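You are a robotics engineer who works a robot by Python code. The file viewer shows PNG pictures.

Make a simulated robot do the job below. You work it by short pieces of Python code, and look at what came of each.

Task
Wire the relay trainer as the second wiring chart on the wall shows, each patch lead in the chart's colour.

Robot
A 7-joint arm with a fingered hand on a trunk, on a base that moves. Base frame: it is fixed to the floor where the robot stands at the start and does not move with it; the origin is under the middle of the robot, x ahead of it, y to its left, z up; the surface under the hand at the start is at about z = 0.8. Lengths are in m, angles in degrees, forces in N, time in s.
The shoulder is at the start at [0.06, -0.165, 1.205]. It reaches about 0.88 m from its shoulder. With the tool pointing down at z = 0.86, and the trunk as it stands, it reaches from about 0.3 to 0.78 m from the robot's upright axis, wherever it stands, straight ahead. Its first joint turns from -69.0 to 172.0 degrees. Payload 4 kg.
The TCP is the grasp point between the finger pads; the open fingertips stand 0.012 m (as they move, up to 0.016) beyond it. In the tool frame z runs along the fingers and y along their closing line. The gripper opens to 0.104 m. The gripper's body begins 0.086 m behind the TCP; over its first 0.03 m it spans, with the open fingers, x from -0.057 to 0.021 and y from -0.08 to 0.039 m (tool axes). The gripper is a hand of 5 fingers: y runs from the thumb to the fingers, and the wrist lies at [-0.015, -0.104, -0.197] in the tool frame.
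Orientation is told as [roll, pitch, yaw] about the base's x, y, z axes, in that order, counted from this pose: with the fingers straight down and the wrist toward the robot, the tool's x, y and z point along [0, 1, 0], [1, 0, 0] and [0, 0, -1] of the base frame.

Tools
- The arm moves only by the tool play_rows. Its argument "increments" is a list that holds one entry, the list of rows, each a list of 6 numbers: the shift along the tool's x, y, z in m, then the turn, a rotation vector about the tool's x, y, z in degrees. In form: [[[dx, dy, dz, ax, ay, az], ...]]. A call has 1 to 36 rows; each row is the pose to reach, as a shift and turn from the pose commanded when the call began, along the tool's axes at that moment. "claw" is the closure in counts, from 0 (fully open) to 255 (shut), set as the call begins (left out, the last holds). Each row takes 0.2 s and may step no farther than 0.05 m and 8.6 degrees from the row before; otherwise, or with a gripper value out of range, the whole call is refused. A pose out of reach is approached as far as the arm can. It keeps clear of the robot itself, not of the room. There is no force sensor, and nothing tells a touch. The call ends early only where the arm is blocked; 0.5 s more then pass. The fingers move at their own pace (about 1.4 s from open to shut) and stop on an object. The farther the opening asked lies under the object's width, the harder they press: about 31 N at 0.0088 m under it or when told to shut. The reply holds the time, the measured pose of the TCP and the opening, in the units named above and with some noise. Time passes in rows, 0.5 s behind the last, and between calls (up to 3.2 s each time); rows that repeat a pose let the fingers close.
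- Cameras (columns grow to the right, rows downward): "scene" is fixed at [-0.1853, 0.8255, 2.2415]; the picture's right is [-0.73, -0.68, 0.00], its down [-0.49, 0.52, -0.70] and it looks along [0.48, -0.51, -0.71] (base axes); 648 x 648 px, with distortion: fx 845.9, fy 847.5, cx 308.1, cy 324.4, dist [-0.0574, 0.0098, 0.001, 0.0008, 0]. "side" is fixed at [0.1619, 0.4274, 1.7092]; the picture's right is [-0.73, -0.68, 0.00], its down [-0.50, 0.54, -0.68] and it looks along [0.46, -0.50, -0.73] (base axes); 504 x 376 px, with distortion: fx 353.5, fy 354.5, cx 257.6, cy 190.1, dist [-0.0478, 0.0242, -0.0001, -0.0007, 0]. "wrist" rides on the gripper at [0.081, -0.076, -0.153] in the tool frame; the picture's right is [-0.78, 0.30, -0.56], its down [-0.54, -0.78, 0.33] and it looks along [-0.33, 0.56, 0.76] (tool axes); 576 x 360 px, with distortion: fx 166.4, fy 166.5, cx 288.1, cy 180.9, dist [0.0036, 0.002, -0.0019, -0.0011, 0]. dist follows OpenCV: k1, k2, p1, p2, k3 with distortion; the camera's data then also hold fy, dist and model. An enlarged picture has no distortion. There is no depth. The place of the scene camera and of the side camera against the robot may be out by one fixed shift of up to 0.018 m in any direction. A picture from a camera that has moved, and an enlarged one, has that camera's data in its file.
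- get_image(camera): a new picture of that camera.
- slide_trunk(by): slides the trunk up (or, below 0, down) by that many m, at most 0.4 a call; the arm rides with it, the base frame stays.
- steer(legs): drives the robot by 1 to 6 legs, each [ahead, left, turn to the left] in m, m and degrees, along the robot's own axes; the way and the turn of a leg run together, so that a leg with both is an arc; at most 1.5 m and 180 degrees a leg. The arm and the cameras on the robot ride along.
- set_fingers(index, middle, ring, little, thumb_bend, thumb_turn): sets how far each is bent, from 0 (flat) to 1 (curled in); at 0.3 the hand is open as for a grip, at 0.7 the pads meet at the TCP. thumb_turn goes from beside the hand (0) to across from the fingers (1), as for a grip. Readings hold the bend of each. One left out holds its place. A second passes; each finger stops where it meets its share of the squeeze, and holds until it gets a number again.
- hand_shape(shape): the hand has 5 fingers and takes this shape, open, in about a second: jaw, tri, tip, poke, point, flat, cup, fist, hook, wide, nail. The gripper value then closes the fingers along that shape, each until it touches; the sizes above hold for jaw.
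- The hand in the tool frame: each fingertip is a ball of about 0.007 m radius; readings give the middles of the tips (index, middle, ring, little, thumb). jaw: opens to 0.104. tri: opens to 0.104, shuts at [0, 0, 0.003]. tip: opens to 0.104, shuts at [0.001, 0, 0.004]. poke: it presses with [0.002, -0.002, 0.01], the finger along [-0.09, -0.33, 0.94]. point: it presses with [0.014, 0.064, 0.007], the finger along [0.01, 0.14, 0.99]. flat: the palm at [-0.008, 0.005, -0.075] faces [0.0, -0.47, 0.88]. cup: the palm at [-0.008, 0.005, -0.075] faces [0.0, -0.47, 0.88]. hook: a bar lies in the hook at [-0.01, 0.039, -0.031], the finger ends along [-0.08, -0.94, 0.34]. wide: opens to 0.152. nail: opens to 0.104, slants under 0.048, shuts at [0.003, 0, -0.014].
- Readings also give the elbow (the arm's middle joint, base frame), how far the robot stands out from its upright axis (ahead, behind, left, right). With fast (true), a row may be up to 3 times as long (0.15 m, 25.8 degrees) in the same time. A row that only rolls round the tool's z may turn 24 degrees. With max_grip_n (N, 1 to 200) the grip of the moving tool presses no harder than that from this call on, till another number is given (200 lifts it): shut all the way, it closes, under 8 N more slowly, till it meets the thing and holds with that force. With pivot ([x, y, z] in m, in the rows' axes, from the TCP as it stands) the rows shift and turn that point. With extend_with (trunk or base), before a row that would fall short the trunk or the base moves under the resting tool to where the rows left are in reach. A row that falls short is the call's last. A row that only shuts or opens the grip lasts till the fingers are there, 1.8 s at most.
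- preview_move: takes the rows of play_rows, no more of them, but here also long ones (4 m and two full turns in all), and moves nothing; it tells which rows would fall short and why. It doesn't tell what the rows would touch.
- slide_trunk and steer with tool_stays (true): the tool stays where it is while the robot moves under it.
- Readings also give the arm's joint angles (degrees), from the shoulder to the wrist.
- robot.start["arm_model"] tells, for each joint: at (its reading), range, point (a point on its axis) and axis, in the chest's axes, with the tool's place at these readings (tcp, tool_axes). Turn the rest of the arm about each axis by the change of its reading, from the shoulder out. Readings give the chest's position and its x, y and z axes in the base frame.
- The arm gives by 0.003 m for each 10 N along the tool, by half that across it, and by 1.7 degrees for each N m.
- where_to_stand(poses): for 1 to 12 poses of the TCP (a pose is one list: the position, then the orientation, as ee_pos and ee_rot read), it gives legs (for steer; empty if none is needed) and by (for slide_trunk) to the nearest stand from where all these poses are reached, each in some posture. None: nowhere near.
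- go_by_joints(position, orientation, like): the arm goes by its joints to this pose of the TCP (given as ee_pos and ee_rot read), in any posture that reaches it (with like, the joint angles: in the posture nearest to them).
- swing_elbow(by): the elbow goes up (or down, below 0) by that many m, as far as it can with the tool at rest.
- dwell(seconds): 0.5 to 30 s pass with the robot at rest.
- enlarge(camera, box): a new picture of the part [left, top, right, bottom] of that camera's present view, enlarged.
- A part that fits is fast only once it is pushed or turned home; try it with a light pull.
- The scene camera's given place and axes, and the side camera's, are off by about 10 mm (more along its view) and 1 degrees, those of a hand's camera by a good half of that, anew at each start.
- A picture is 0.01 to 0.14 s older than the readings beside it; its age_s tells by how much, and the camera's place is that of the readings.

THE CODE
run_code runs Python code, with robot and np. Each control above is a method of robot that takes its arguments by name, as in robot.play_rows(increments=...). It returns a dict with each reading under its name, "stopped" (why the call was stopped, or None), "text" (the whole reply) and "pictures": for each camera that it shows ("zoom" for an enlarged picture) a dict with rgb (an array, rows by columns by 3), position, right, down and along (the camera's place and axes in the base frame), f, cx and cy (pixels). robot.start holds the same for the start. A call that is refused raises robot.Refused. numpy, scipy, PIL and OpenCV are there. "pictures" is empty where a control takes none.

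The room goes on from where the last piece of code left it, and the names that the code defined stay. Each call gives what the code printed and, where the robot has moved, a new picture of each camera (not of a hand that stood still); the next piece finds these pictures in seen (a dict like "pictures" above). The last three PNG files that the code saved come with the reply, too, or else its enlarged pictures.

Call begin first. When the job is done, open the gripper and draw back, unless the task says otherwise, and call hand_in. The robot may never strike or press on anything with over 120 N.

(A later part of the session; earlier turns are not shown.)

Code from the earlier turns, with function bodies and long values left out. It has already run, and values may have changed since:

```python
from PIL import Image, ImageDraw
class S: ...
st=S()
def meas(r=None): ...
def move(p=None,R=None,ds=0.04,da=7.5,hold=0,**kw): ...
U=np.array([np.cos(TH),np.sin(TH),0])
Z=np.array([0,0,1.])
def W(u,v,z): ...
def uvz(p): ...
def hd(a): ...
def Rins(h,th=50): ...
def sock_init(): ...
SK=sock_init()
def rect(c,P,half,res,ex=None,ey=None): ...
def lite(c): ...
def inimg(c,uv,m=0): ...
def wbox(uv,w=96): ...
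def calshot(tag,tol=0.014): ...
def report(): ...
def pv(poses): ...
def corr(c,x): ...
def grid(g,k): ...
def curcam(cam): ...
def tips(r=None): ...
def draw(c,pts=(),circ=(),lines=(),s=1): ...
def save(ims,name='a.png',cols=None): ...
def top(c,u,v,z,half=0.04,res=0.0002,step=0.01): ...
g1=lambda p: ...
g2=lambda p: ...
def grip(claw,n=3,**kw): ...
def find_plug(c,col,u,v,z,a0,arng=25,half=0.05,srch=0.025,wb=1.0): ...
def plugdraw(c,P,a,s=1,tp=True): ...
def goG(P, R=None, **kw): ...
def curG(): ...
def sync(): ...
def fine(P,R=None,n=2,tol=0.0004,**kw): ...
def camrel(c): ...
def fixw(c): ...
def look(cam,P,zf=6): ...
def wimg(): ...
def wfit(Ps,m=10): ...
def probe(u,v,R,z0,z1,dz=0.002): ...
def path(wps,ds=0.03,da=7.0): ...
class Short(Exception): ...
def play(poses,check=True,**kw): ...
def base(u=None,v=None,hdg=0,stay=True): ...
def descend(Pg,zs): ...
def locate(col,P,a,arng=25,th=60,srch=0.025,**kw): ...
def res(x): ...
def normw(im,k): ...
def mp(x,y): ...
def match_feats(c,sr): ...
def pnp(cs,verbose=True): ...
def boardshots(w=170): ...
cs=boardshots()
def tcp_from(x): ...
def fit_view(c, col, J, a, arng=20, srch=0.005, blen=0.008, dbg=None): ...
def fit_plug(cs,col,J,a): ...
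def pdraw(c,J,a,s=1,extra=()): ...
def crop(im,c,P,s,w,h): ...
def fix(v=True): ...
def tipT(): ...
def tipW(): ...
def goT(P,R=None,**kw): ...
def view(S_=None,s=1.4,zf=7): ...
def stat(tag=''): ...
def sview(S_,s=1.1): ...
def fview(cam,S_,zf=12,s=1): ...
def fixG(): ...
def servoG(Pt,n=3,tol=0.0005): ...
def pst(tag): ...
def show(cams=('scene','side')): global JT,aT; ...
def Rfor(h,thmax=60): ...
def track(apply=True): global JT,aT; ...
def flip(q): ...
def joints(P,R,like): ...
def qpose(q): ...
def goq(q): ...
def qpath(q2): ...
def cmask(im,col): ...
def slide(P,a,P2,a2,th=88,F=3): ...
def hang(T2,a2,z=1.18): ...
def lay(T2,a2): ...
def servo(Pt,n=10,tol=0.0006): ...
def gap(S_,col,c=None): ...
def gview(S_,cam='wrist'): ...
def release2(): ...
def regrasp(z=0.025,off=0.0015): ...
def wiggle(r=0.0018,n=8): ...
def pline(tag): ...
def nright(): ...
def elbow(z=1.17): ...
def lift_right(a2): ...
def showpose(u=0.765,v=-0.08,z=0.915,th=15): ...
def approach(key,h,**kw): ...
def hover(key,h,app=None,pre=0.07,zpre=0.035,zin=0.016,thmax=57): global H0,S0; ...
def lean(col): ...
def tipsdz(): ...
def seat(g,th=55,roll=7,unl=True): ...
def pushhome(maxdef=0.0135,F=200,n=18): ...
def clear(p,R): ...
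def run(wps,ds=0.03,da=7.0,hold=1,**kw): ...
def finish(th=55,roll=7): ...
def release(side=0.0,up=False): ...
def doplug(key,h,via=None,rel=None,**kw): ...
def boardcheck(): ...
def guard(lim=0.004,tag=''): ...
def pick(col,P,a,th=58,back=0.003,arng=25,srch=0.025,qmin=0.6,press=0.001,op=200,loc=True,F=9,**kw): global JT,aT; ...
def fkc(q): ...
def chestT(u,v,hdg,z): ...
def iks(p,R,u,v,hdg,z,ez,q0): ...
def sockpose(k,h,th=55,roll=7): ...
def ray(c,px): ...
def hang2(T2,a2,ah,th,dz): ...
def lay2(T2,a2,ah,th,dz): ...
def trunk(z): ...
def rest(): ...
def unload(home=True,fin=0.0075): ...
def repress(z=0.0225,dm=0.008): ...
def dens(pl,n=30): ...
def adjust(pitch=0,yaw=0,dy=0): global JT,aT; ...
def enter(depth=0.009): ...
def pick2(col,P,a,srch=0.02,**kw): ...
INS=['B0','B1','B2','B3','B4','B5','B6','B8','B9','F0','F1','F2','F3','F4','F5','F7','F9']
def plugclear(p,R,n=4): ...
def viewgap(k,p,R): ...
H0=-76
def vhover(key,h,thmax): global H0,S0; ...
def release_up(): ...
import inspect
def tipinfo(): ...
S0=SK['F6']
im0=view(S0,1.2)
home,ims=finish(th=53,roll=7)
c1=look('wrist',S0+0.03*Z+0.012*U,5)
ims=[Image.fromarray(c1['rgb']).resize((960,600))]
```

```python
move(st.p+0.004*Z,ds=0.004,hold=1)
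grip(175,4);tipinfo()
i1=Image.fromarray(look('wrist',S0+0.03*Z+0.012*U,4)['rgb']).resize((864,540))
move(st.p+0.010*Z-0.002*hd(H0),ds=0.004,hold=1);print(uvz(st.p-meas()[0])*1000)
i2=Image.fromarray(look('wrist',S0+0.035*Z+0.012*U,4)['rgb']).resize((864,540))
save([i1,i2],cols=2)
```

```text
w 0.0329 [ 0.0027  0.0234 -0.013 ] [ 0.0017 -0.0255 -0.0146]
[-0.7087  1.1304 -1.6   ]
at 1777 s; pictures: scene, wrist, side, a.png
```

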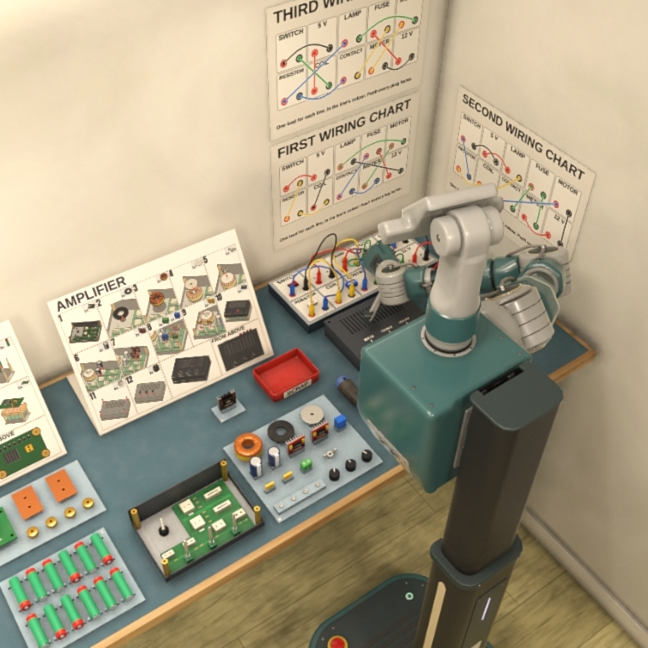

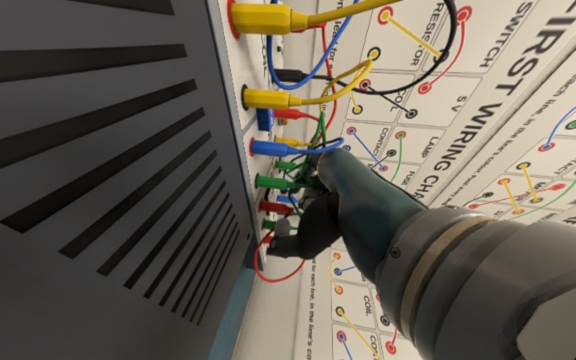

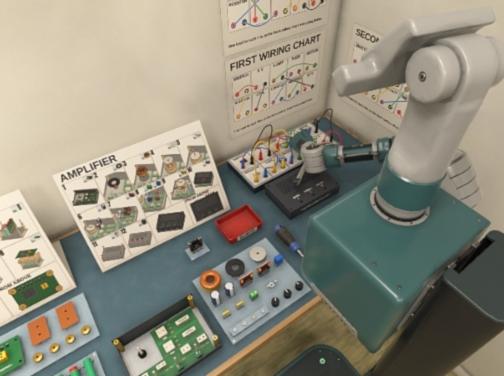

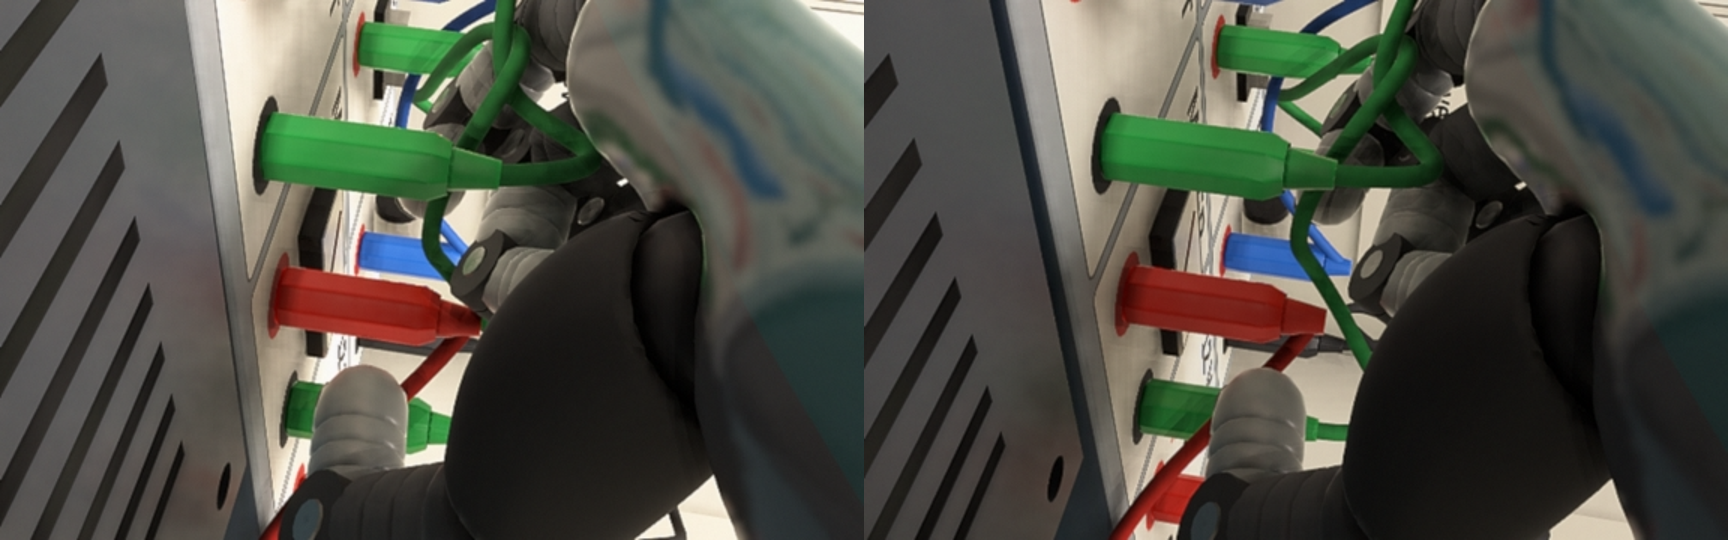

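```python
move(st.p+0.015*Z-0.002*hd(H0),ds=0.004,hold=1);print(uvz(st.p-meas()[0])*1000)
i1=Image.fromarray(look('wrist',S0+0.04*Z+0.012*U,3)['rgb']).resize((864,540))
move(st.p+0.02*Z-0.003*hd(H0),ds=0.005,hold=1);print(uvz(st.p-meas()[0])*1000)
i2=Image.fromarray(look('wrist',S0+0.045*Z+0.012*U,3)['rgb']).resize((864,540))
save([i1,i2],cols=2)
```

```text
[-0.0802  1.0595  0.3   ]
[0.8356 1.5608 0.3   ]
at 1780 s; pictures: scene, wrist, side, a.png
```

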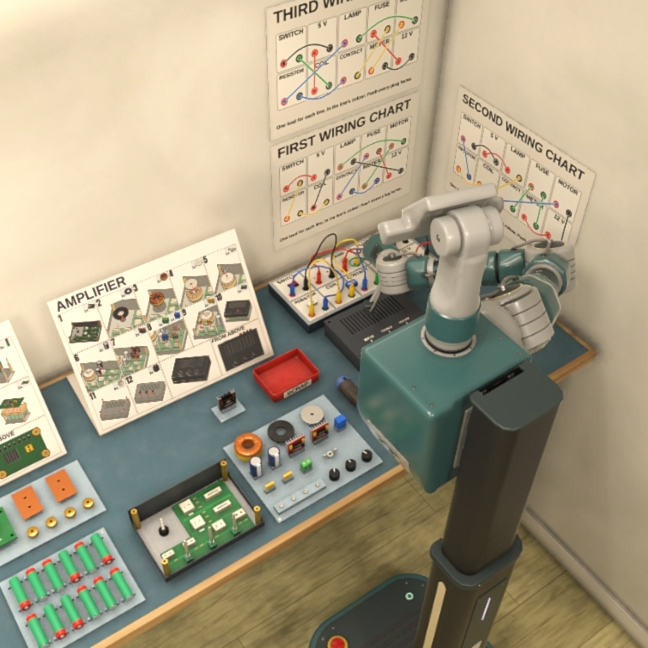

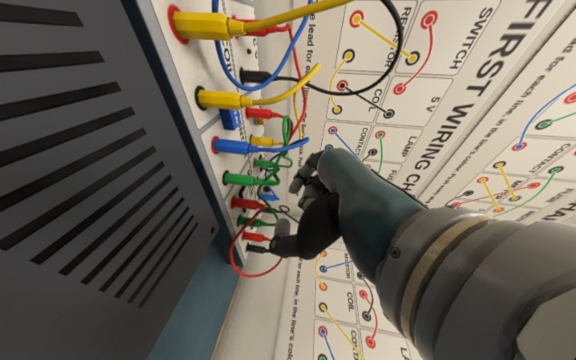

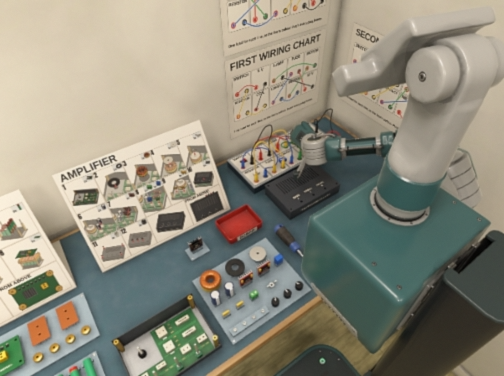

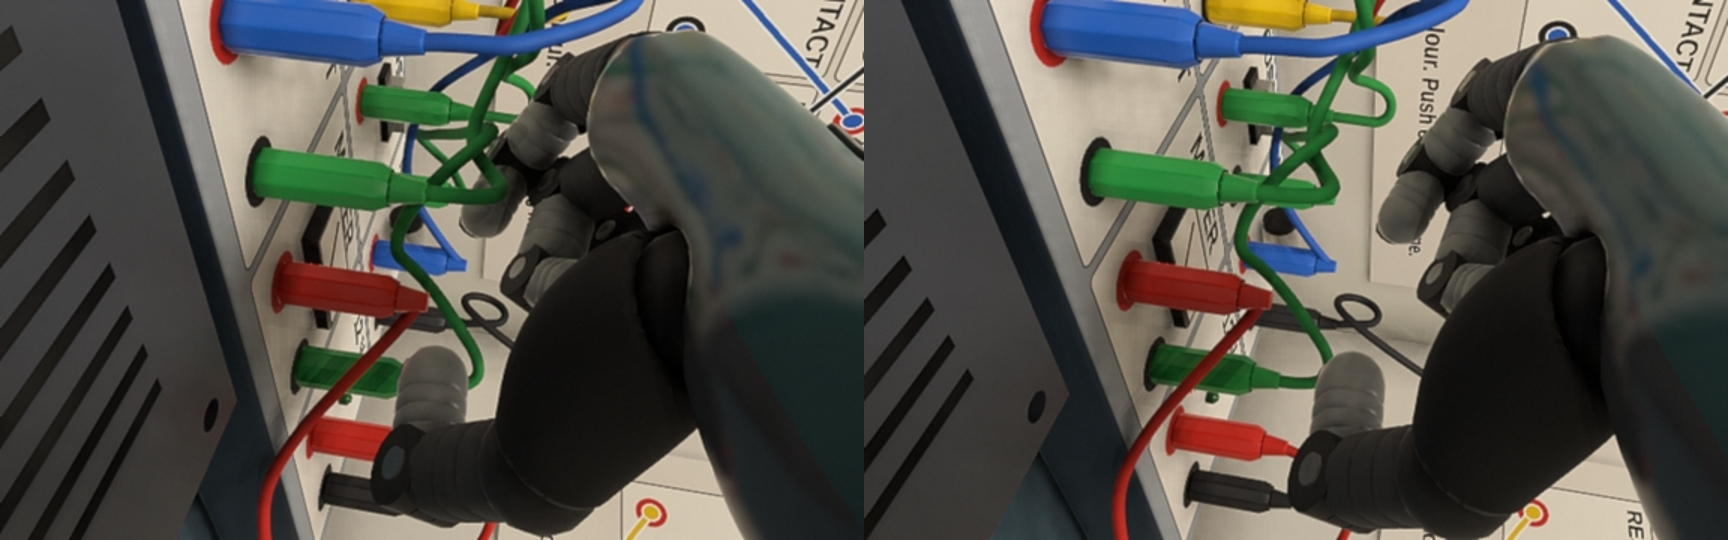

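```python
move(st.p+0.04*Z-0.01*U,ds=0.008,hold=1);print(uvz(st.p-meas()[0])*1000)
run([(W(0.73,-0.27,1.0),Rins(-50,35)),(W(0.60,-0.25,1.05),Rins(-30,30))]);report()
base(0.08,0.10,stay=False);report()
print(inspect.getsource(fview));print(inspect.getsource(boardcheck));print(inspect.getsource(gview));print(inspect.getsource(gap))
Bc=(SK['F0']+SK['B9'])/2+0.03*Z
cs=look('scene',Bc,3.0);cd=look('side',Bc,3.0)
save([Image.fromarray(cs['rgb']).resize((900,900),Image.LANCZOS),Image.fromarray(cd['rgb']).resize((1008,752),Image.LANCZOS)],cols=2)
```

```text
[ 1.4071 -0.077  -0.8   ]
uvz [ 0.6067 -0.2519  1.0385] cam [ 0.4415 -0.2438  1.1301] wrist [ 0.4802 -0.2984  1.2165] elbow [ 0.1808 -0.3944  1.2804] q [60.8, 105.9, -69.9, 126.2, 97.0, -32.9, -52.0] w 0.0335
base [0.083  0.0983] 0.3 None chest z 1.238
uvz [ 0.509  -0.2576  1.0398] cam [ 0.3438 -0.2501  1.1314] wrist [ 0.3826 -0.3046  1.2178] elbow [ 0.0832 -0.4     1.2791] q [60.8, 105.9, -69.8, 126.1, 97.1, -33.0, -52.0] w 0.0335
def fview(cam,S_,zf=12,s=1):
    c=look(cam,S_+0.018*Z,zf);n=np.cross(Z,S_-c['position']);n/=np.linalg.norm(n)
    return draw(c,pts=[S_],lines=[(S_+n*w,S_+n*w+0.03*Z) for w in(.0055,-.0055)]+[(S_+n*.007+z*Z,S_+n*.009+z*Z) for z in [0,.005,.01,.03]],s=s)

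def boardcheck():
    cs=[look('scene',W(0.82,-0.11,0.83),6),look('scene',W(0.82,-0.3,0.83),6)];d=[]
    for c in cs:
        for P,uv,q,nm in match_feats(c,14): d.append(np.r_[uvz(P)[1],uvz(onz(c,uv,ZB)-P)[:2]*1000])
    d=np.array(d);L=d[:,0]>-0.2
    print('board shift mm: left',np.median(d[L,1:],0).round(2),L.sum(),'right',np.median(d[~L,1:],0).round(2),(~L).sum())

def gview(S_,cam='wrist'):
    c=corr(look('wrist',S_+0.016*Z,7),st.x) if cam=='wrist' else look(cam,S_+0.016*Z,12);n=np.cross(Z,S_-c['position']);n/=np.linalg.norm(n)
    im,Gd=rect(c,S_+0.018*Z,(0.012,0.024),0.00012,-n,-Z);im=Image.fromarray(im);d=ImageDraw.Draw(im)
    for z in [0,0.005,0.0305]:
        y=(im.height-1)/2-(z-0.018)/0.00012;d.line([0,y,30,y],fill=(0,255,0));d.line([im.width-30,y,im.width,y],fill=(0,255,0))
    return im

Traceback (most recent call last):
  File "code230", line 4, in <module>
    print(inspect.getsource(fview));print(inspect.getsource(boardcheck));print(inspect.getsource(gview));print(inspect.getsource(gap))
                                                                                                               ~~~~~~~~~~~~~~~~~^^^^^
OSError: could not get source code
at 1787 s; pictures: scene, wrist, side
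```

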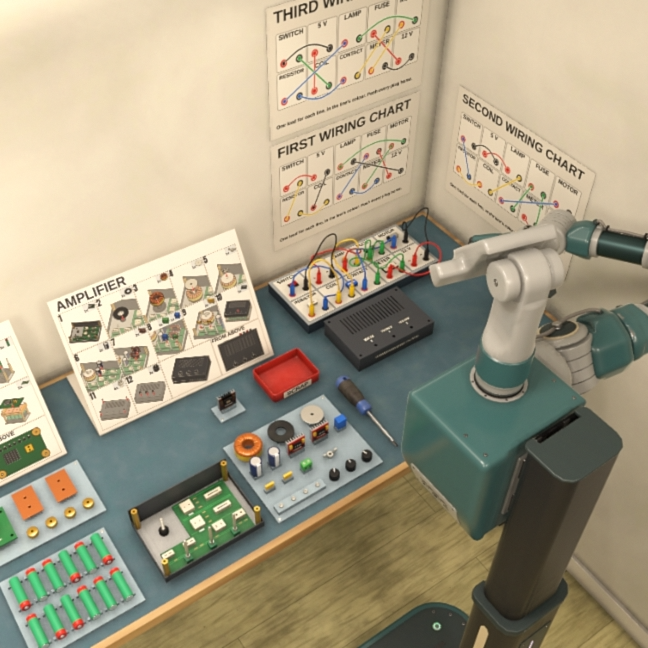

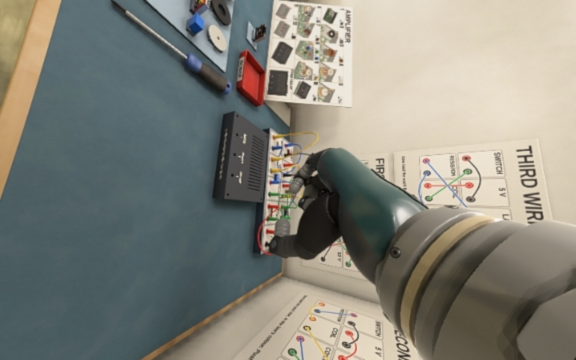

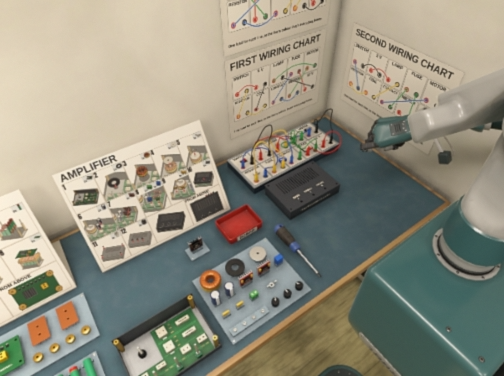

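```python
Bc=(SK['F0']+SK['B9'])/2+0.03*Z
cd=look('side',Bc,3.8)
a1=Image.fromarray(cd['rgb']).resize((1512,1128),Image.LANCZOS);a1.save('board.png')
z=robot.enlarge(camera='side',box=[335,18,470,128])['pictures']['zoom']
Image.fromarray(z['rgb']).resize((1200,int(1200*z['rgb'].shape[0]/z['rgb'].shape[1])),Image.LANCZOS).save('chart.png')
cs=look('scene',Bc,3.4)
Image.fromarray(cs['rgb']).resize((1400,1400),Image.LANCZOS).crop((0,200,1400,1200)).save('board2.png')
boardcheck()
```

```text
board shift mm: left [0.31 0.08] 21 right [0.39 0.11] 24
at 1787 s; pictures: board.png, chart.png, board2.png
```

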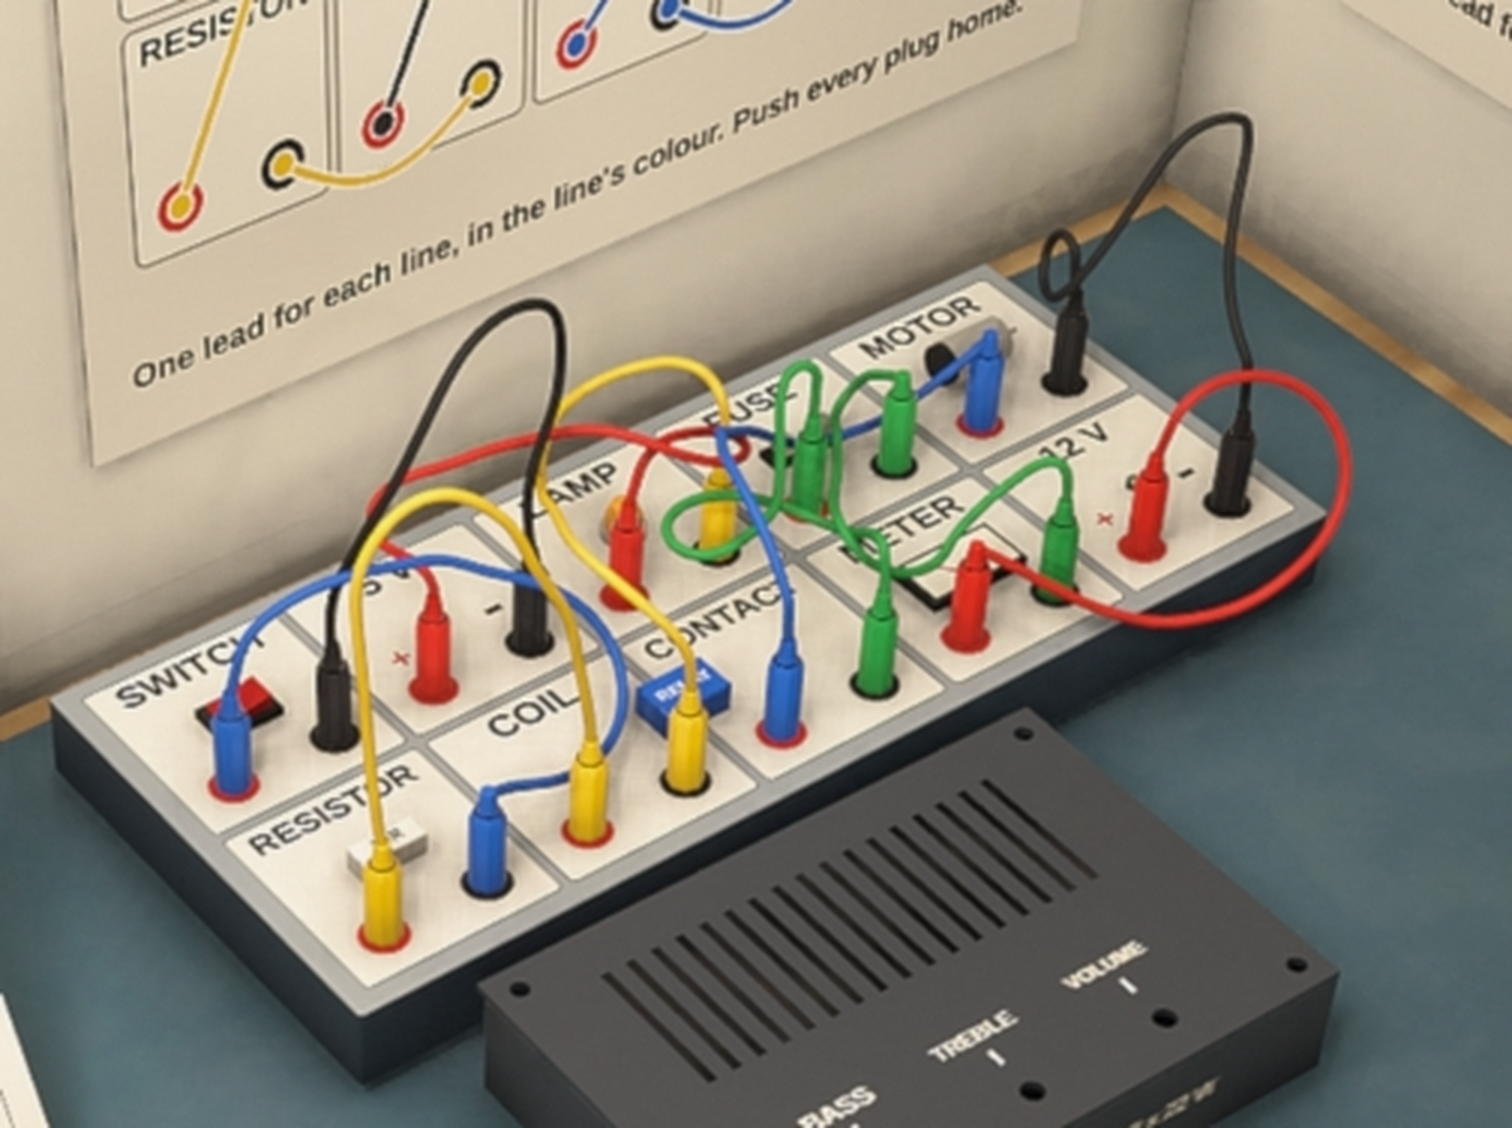

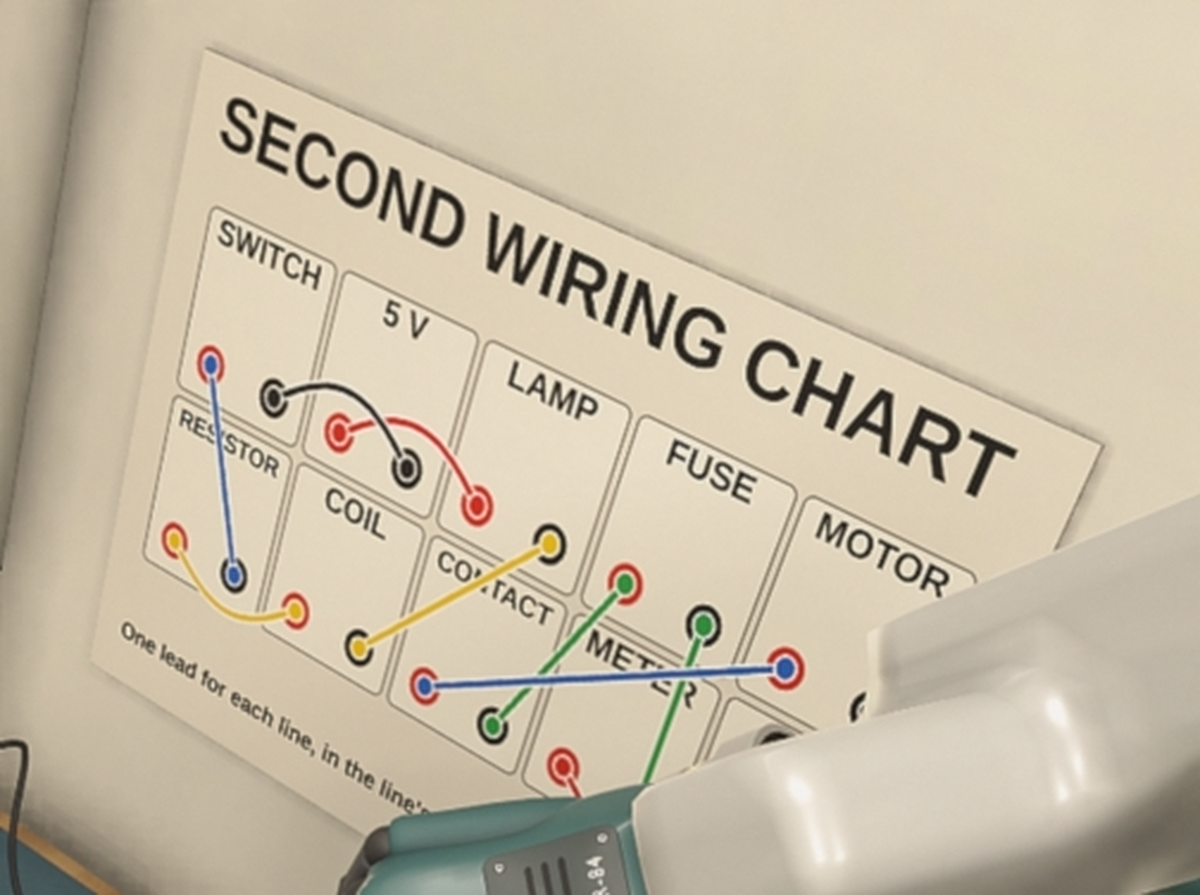

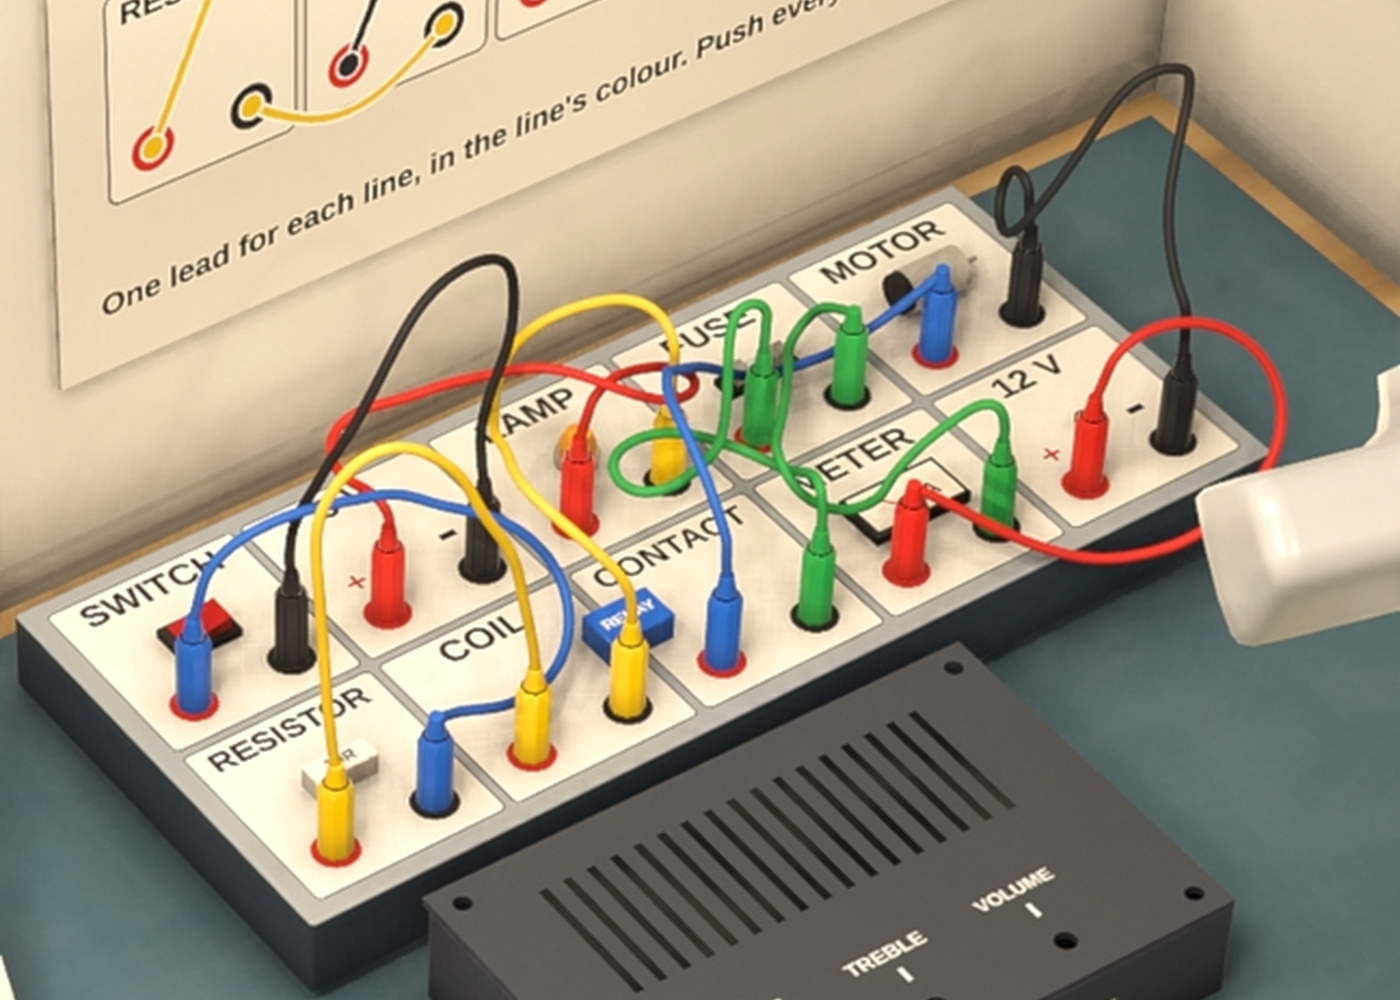

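```python
def gv2(S_,cam,lab):
    c=look(cam,S_+0.016*Z,14);n=np.cross(Z,S_-c['position']);n/=np.linalg.norm(n)
    im,Gd=rect(c,S_+0.016*Z,(0.0115,0.030),0.000125,-n,-Z);im=Image.fromarray(im);d=ImageDraw.Draw(im)
    for z in [0,0.0305]:
        y=(im.height-1)/2-(z-0.016)/0.000125;d.line([0,y,30,y],fill=(255,0,255));d.line([im.width-30,y,im.width,y],fill=(255,0,255))
    d.text((3,3),lab,fill=(255,0,255));return im
for cam in ['side','scene']:
    ims=[gv2(SK[r_+str(i)],cam,r_+str(i)) for r_ in 'BF' for i in range(10)]
    w,h=ims[0].size;M=Image.new('RGB',(w*10,h*2))
    for i,im in enumerate(ims): M.paste(im,((i%10)*w,(i//10)*h))
    M.save(cam+'_all.png');print(M.size)
```

```text
(1840, 960)
(1840, 960)
at 1787 s; pictures: side_all.png, scene_all.png
```

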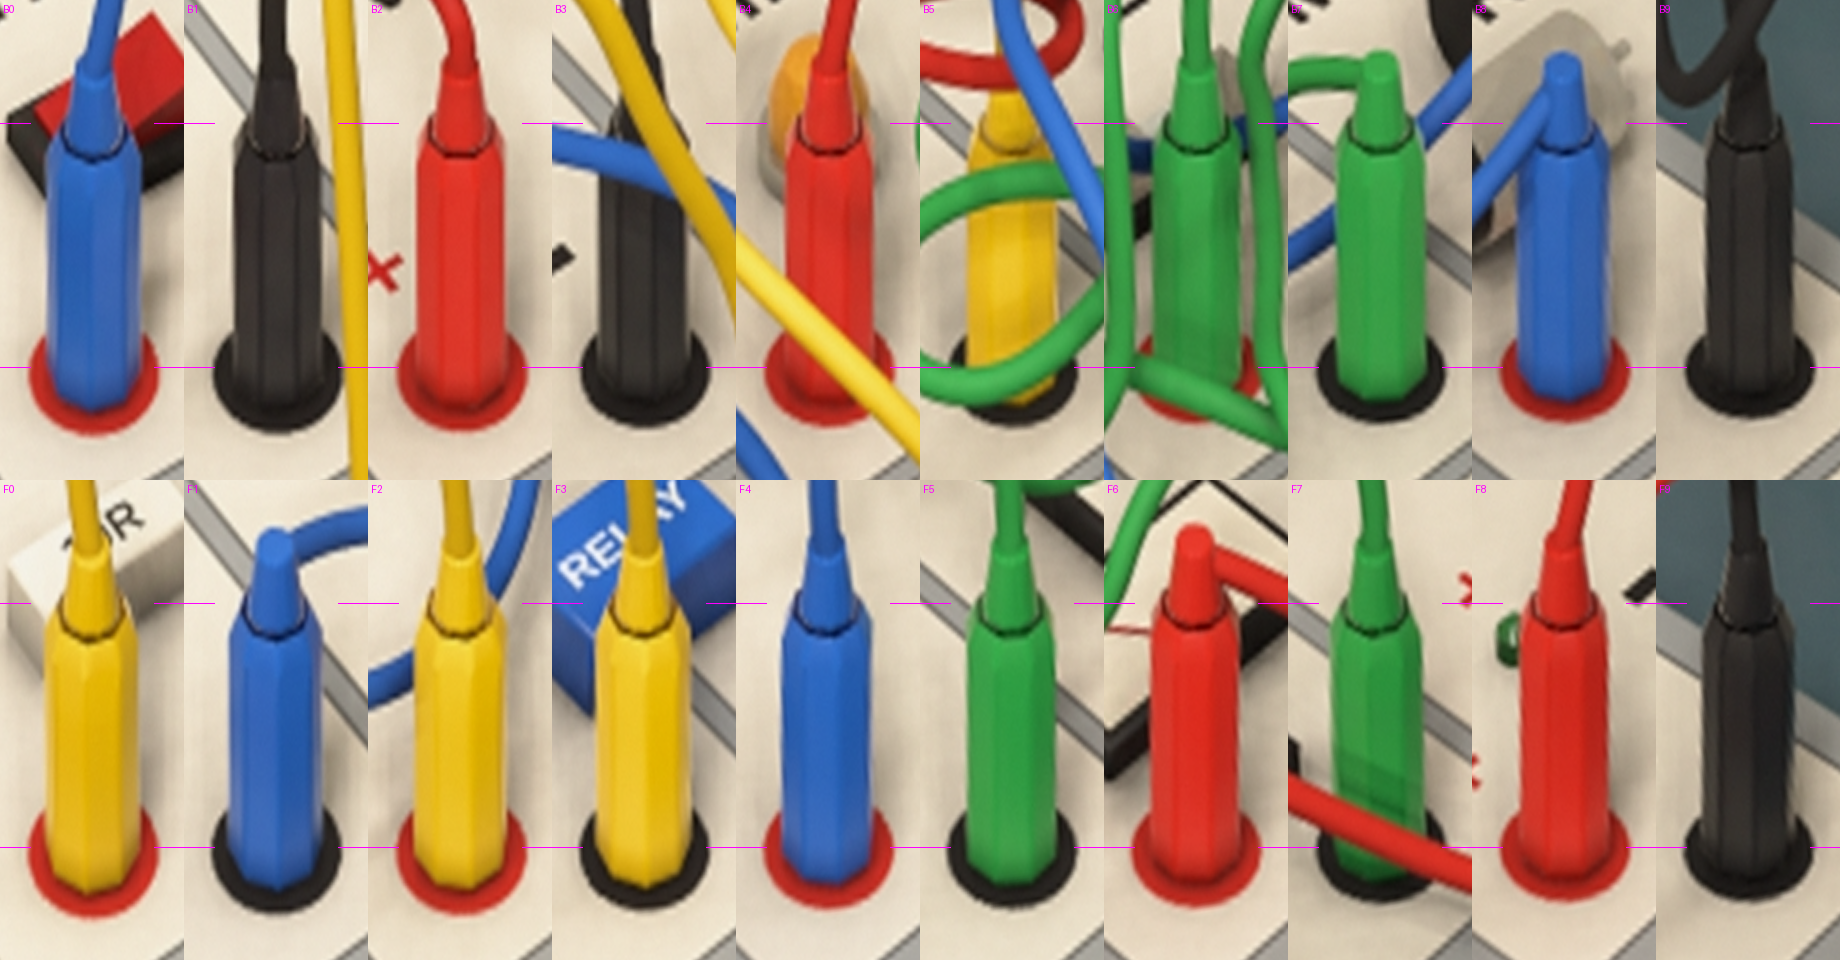

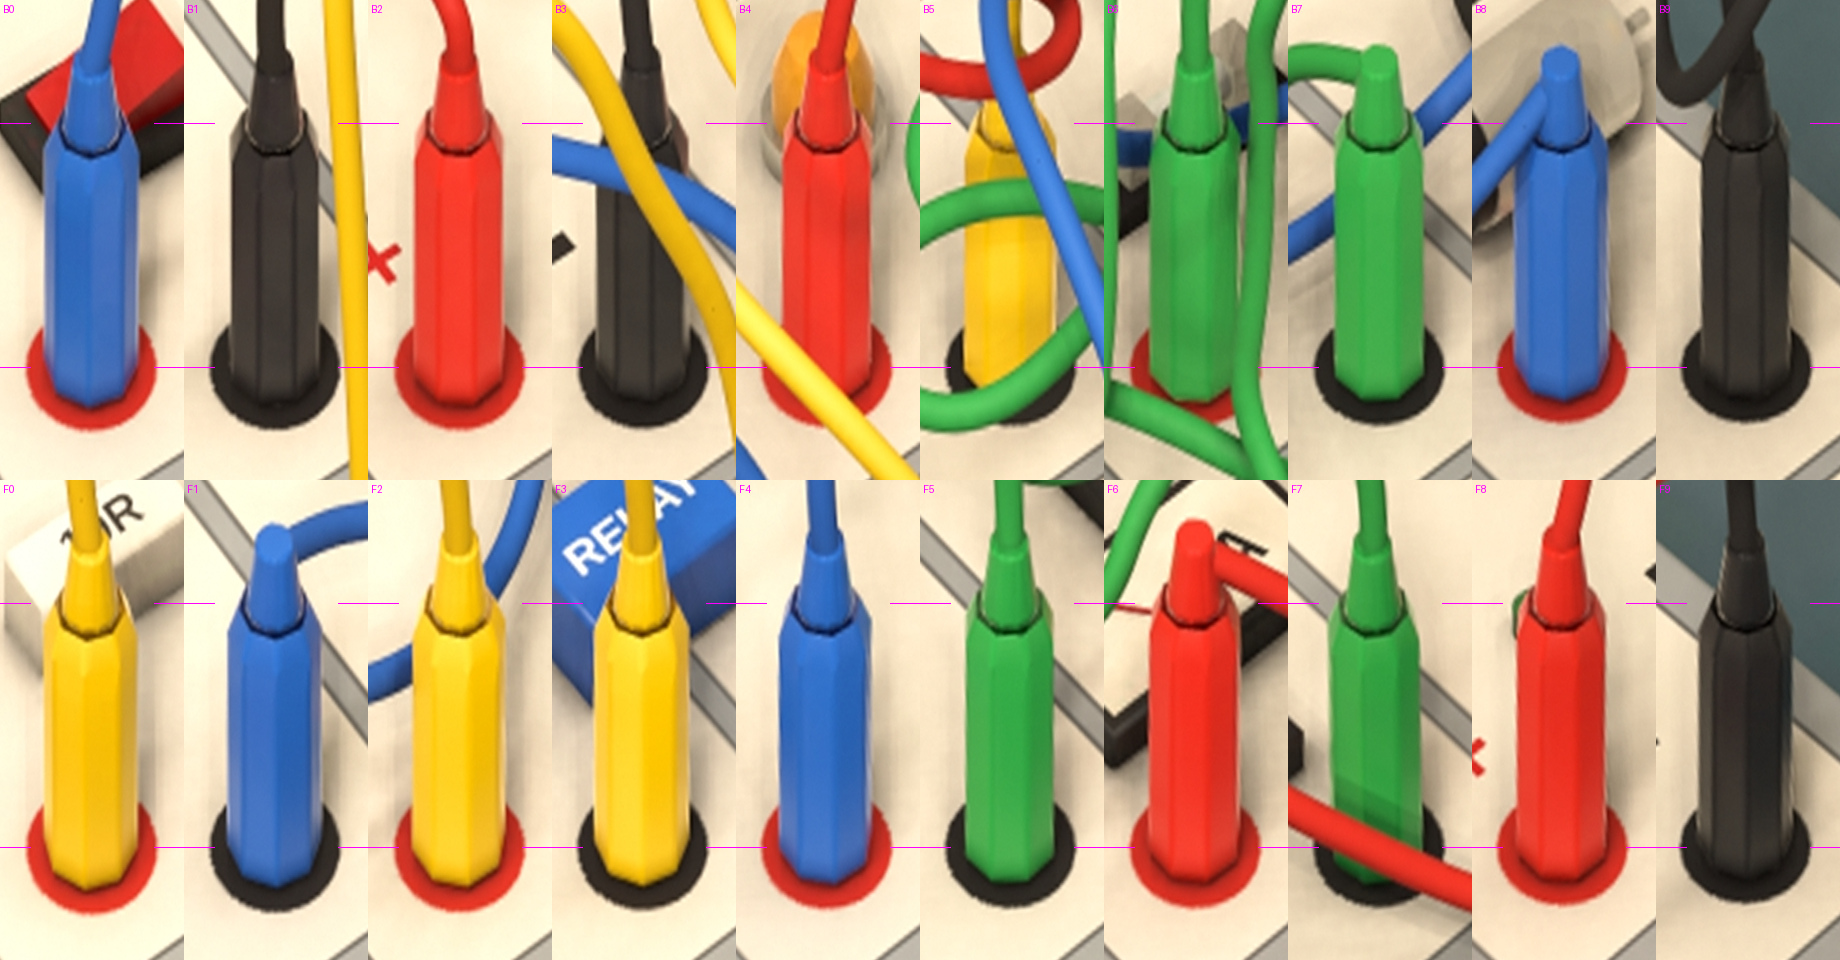

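```python
run([(W(0.50,-0.15,1.05),Rins(-30,30))]);grip(0,8);report()
s0=robot.start['pictures']
n1=robot.get_image(camera='scene')['pictures']['scene'];n2=robot.get_image(camera='side')['pictures']['side']
M=Image.new('RGB',(1800,900));M.paste(Image.fromarray(s0['scene']['rgb']).resize((900,900),Image.LANCZOS),(0,0));M.paste(Image.fromarray(n1['rgb']).resize((900,900),Image.LANCZOS),(900,0));M.save('cmp.png')
z=robot.enlarge(camera='side',box=[335,18,470,128])['pictures']['zoom']
Image.fromarray(z['rgb']).resize((1000,int(1000*z['rgb'].shape[0]/z['rgb'].shape[1])),Image.LANCZOS).save('chart.png')
z=robot.enlarge(camera='scene',box=[440,110,610,280])['pictures']['zoom']
Image.fromarray(z['rgb']).resize((900,900),Image.LANCZOS).save('chart2.png')
```

```text
uvz [ 0.5108 -0.1535  1.0387] cam [ 0.3457 -0.1457  1.1306] wrist [ 0.3846 -0.2003  1.2168] elbow [ 0.1433 -0.4044  1.2491] q [59.0, 94.2, -64.6, 138.1, 67.0, -41.8, -15.8] w 0.093
at 1796 s; pictures: scene, wrist, side, cmp.png, chart.png, chart2.png
```

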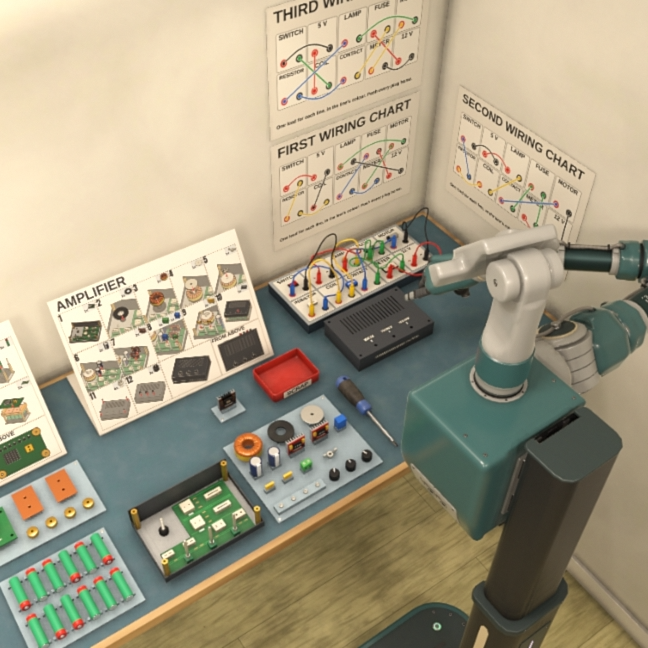

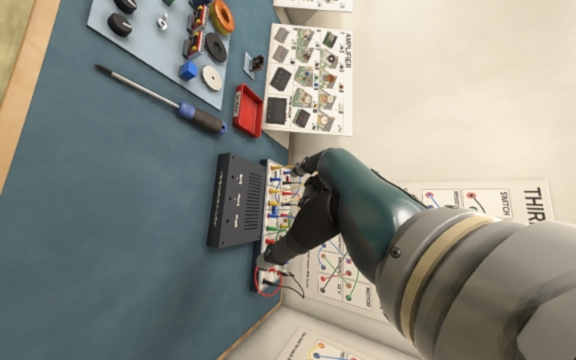

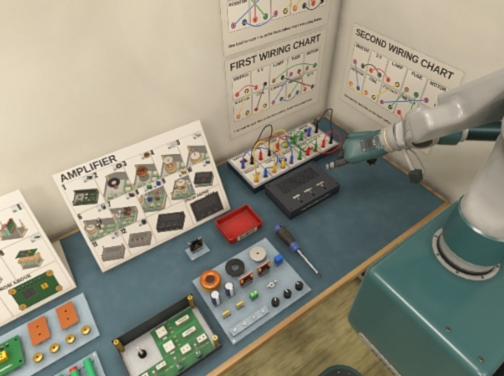

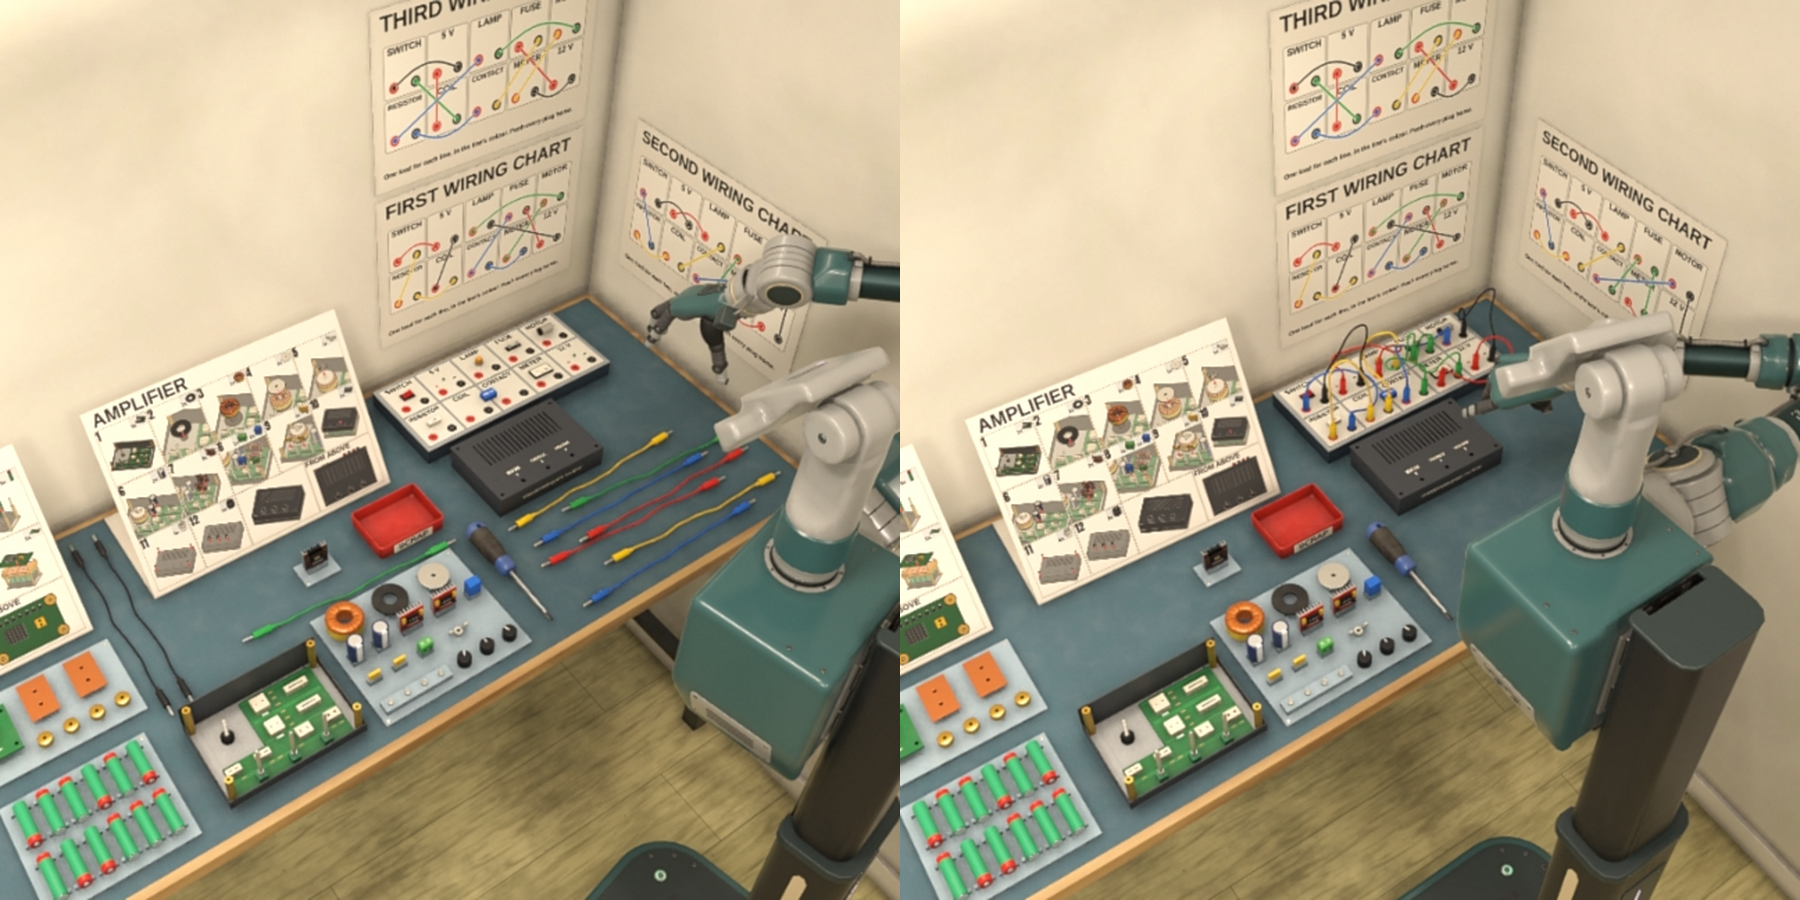

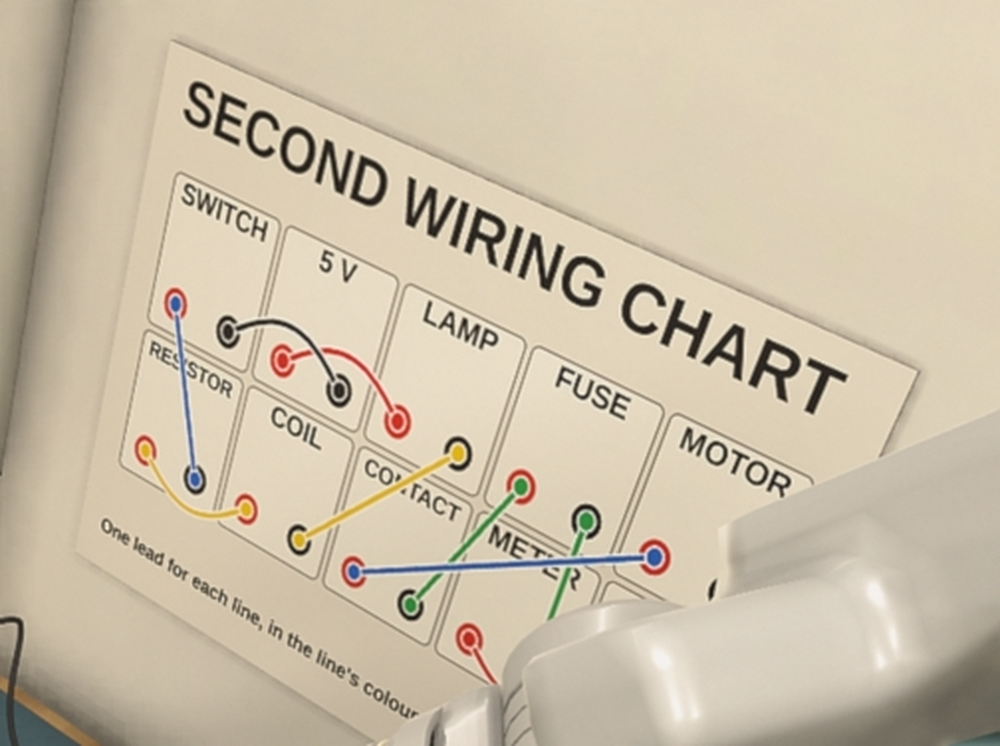

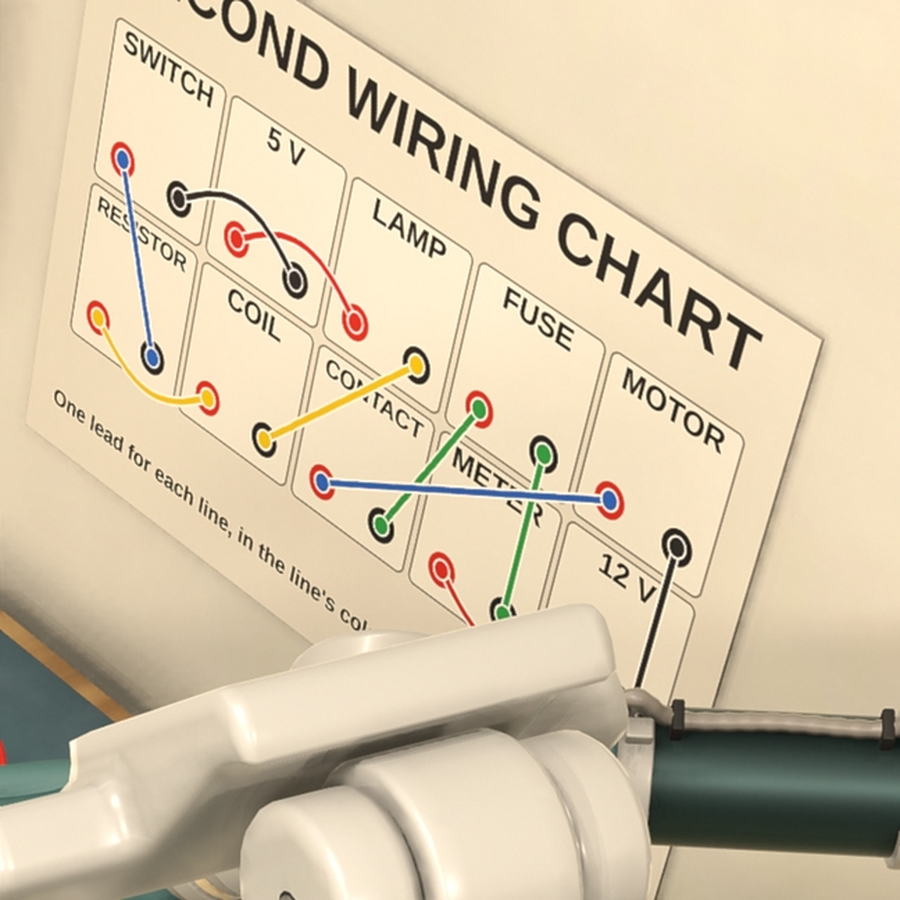

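Request:
hand_in()

```text
Handed in.
```

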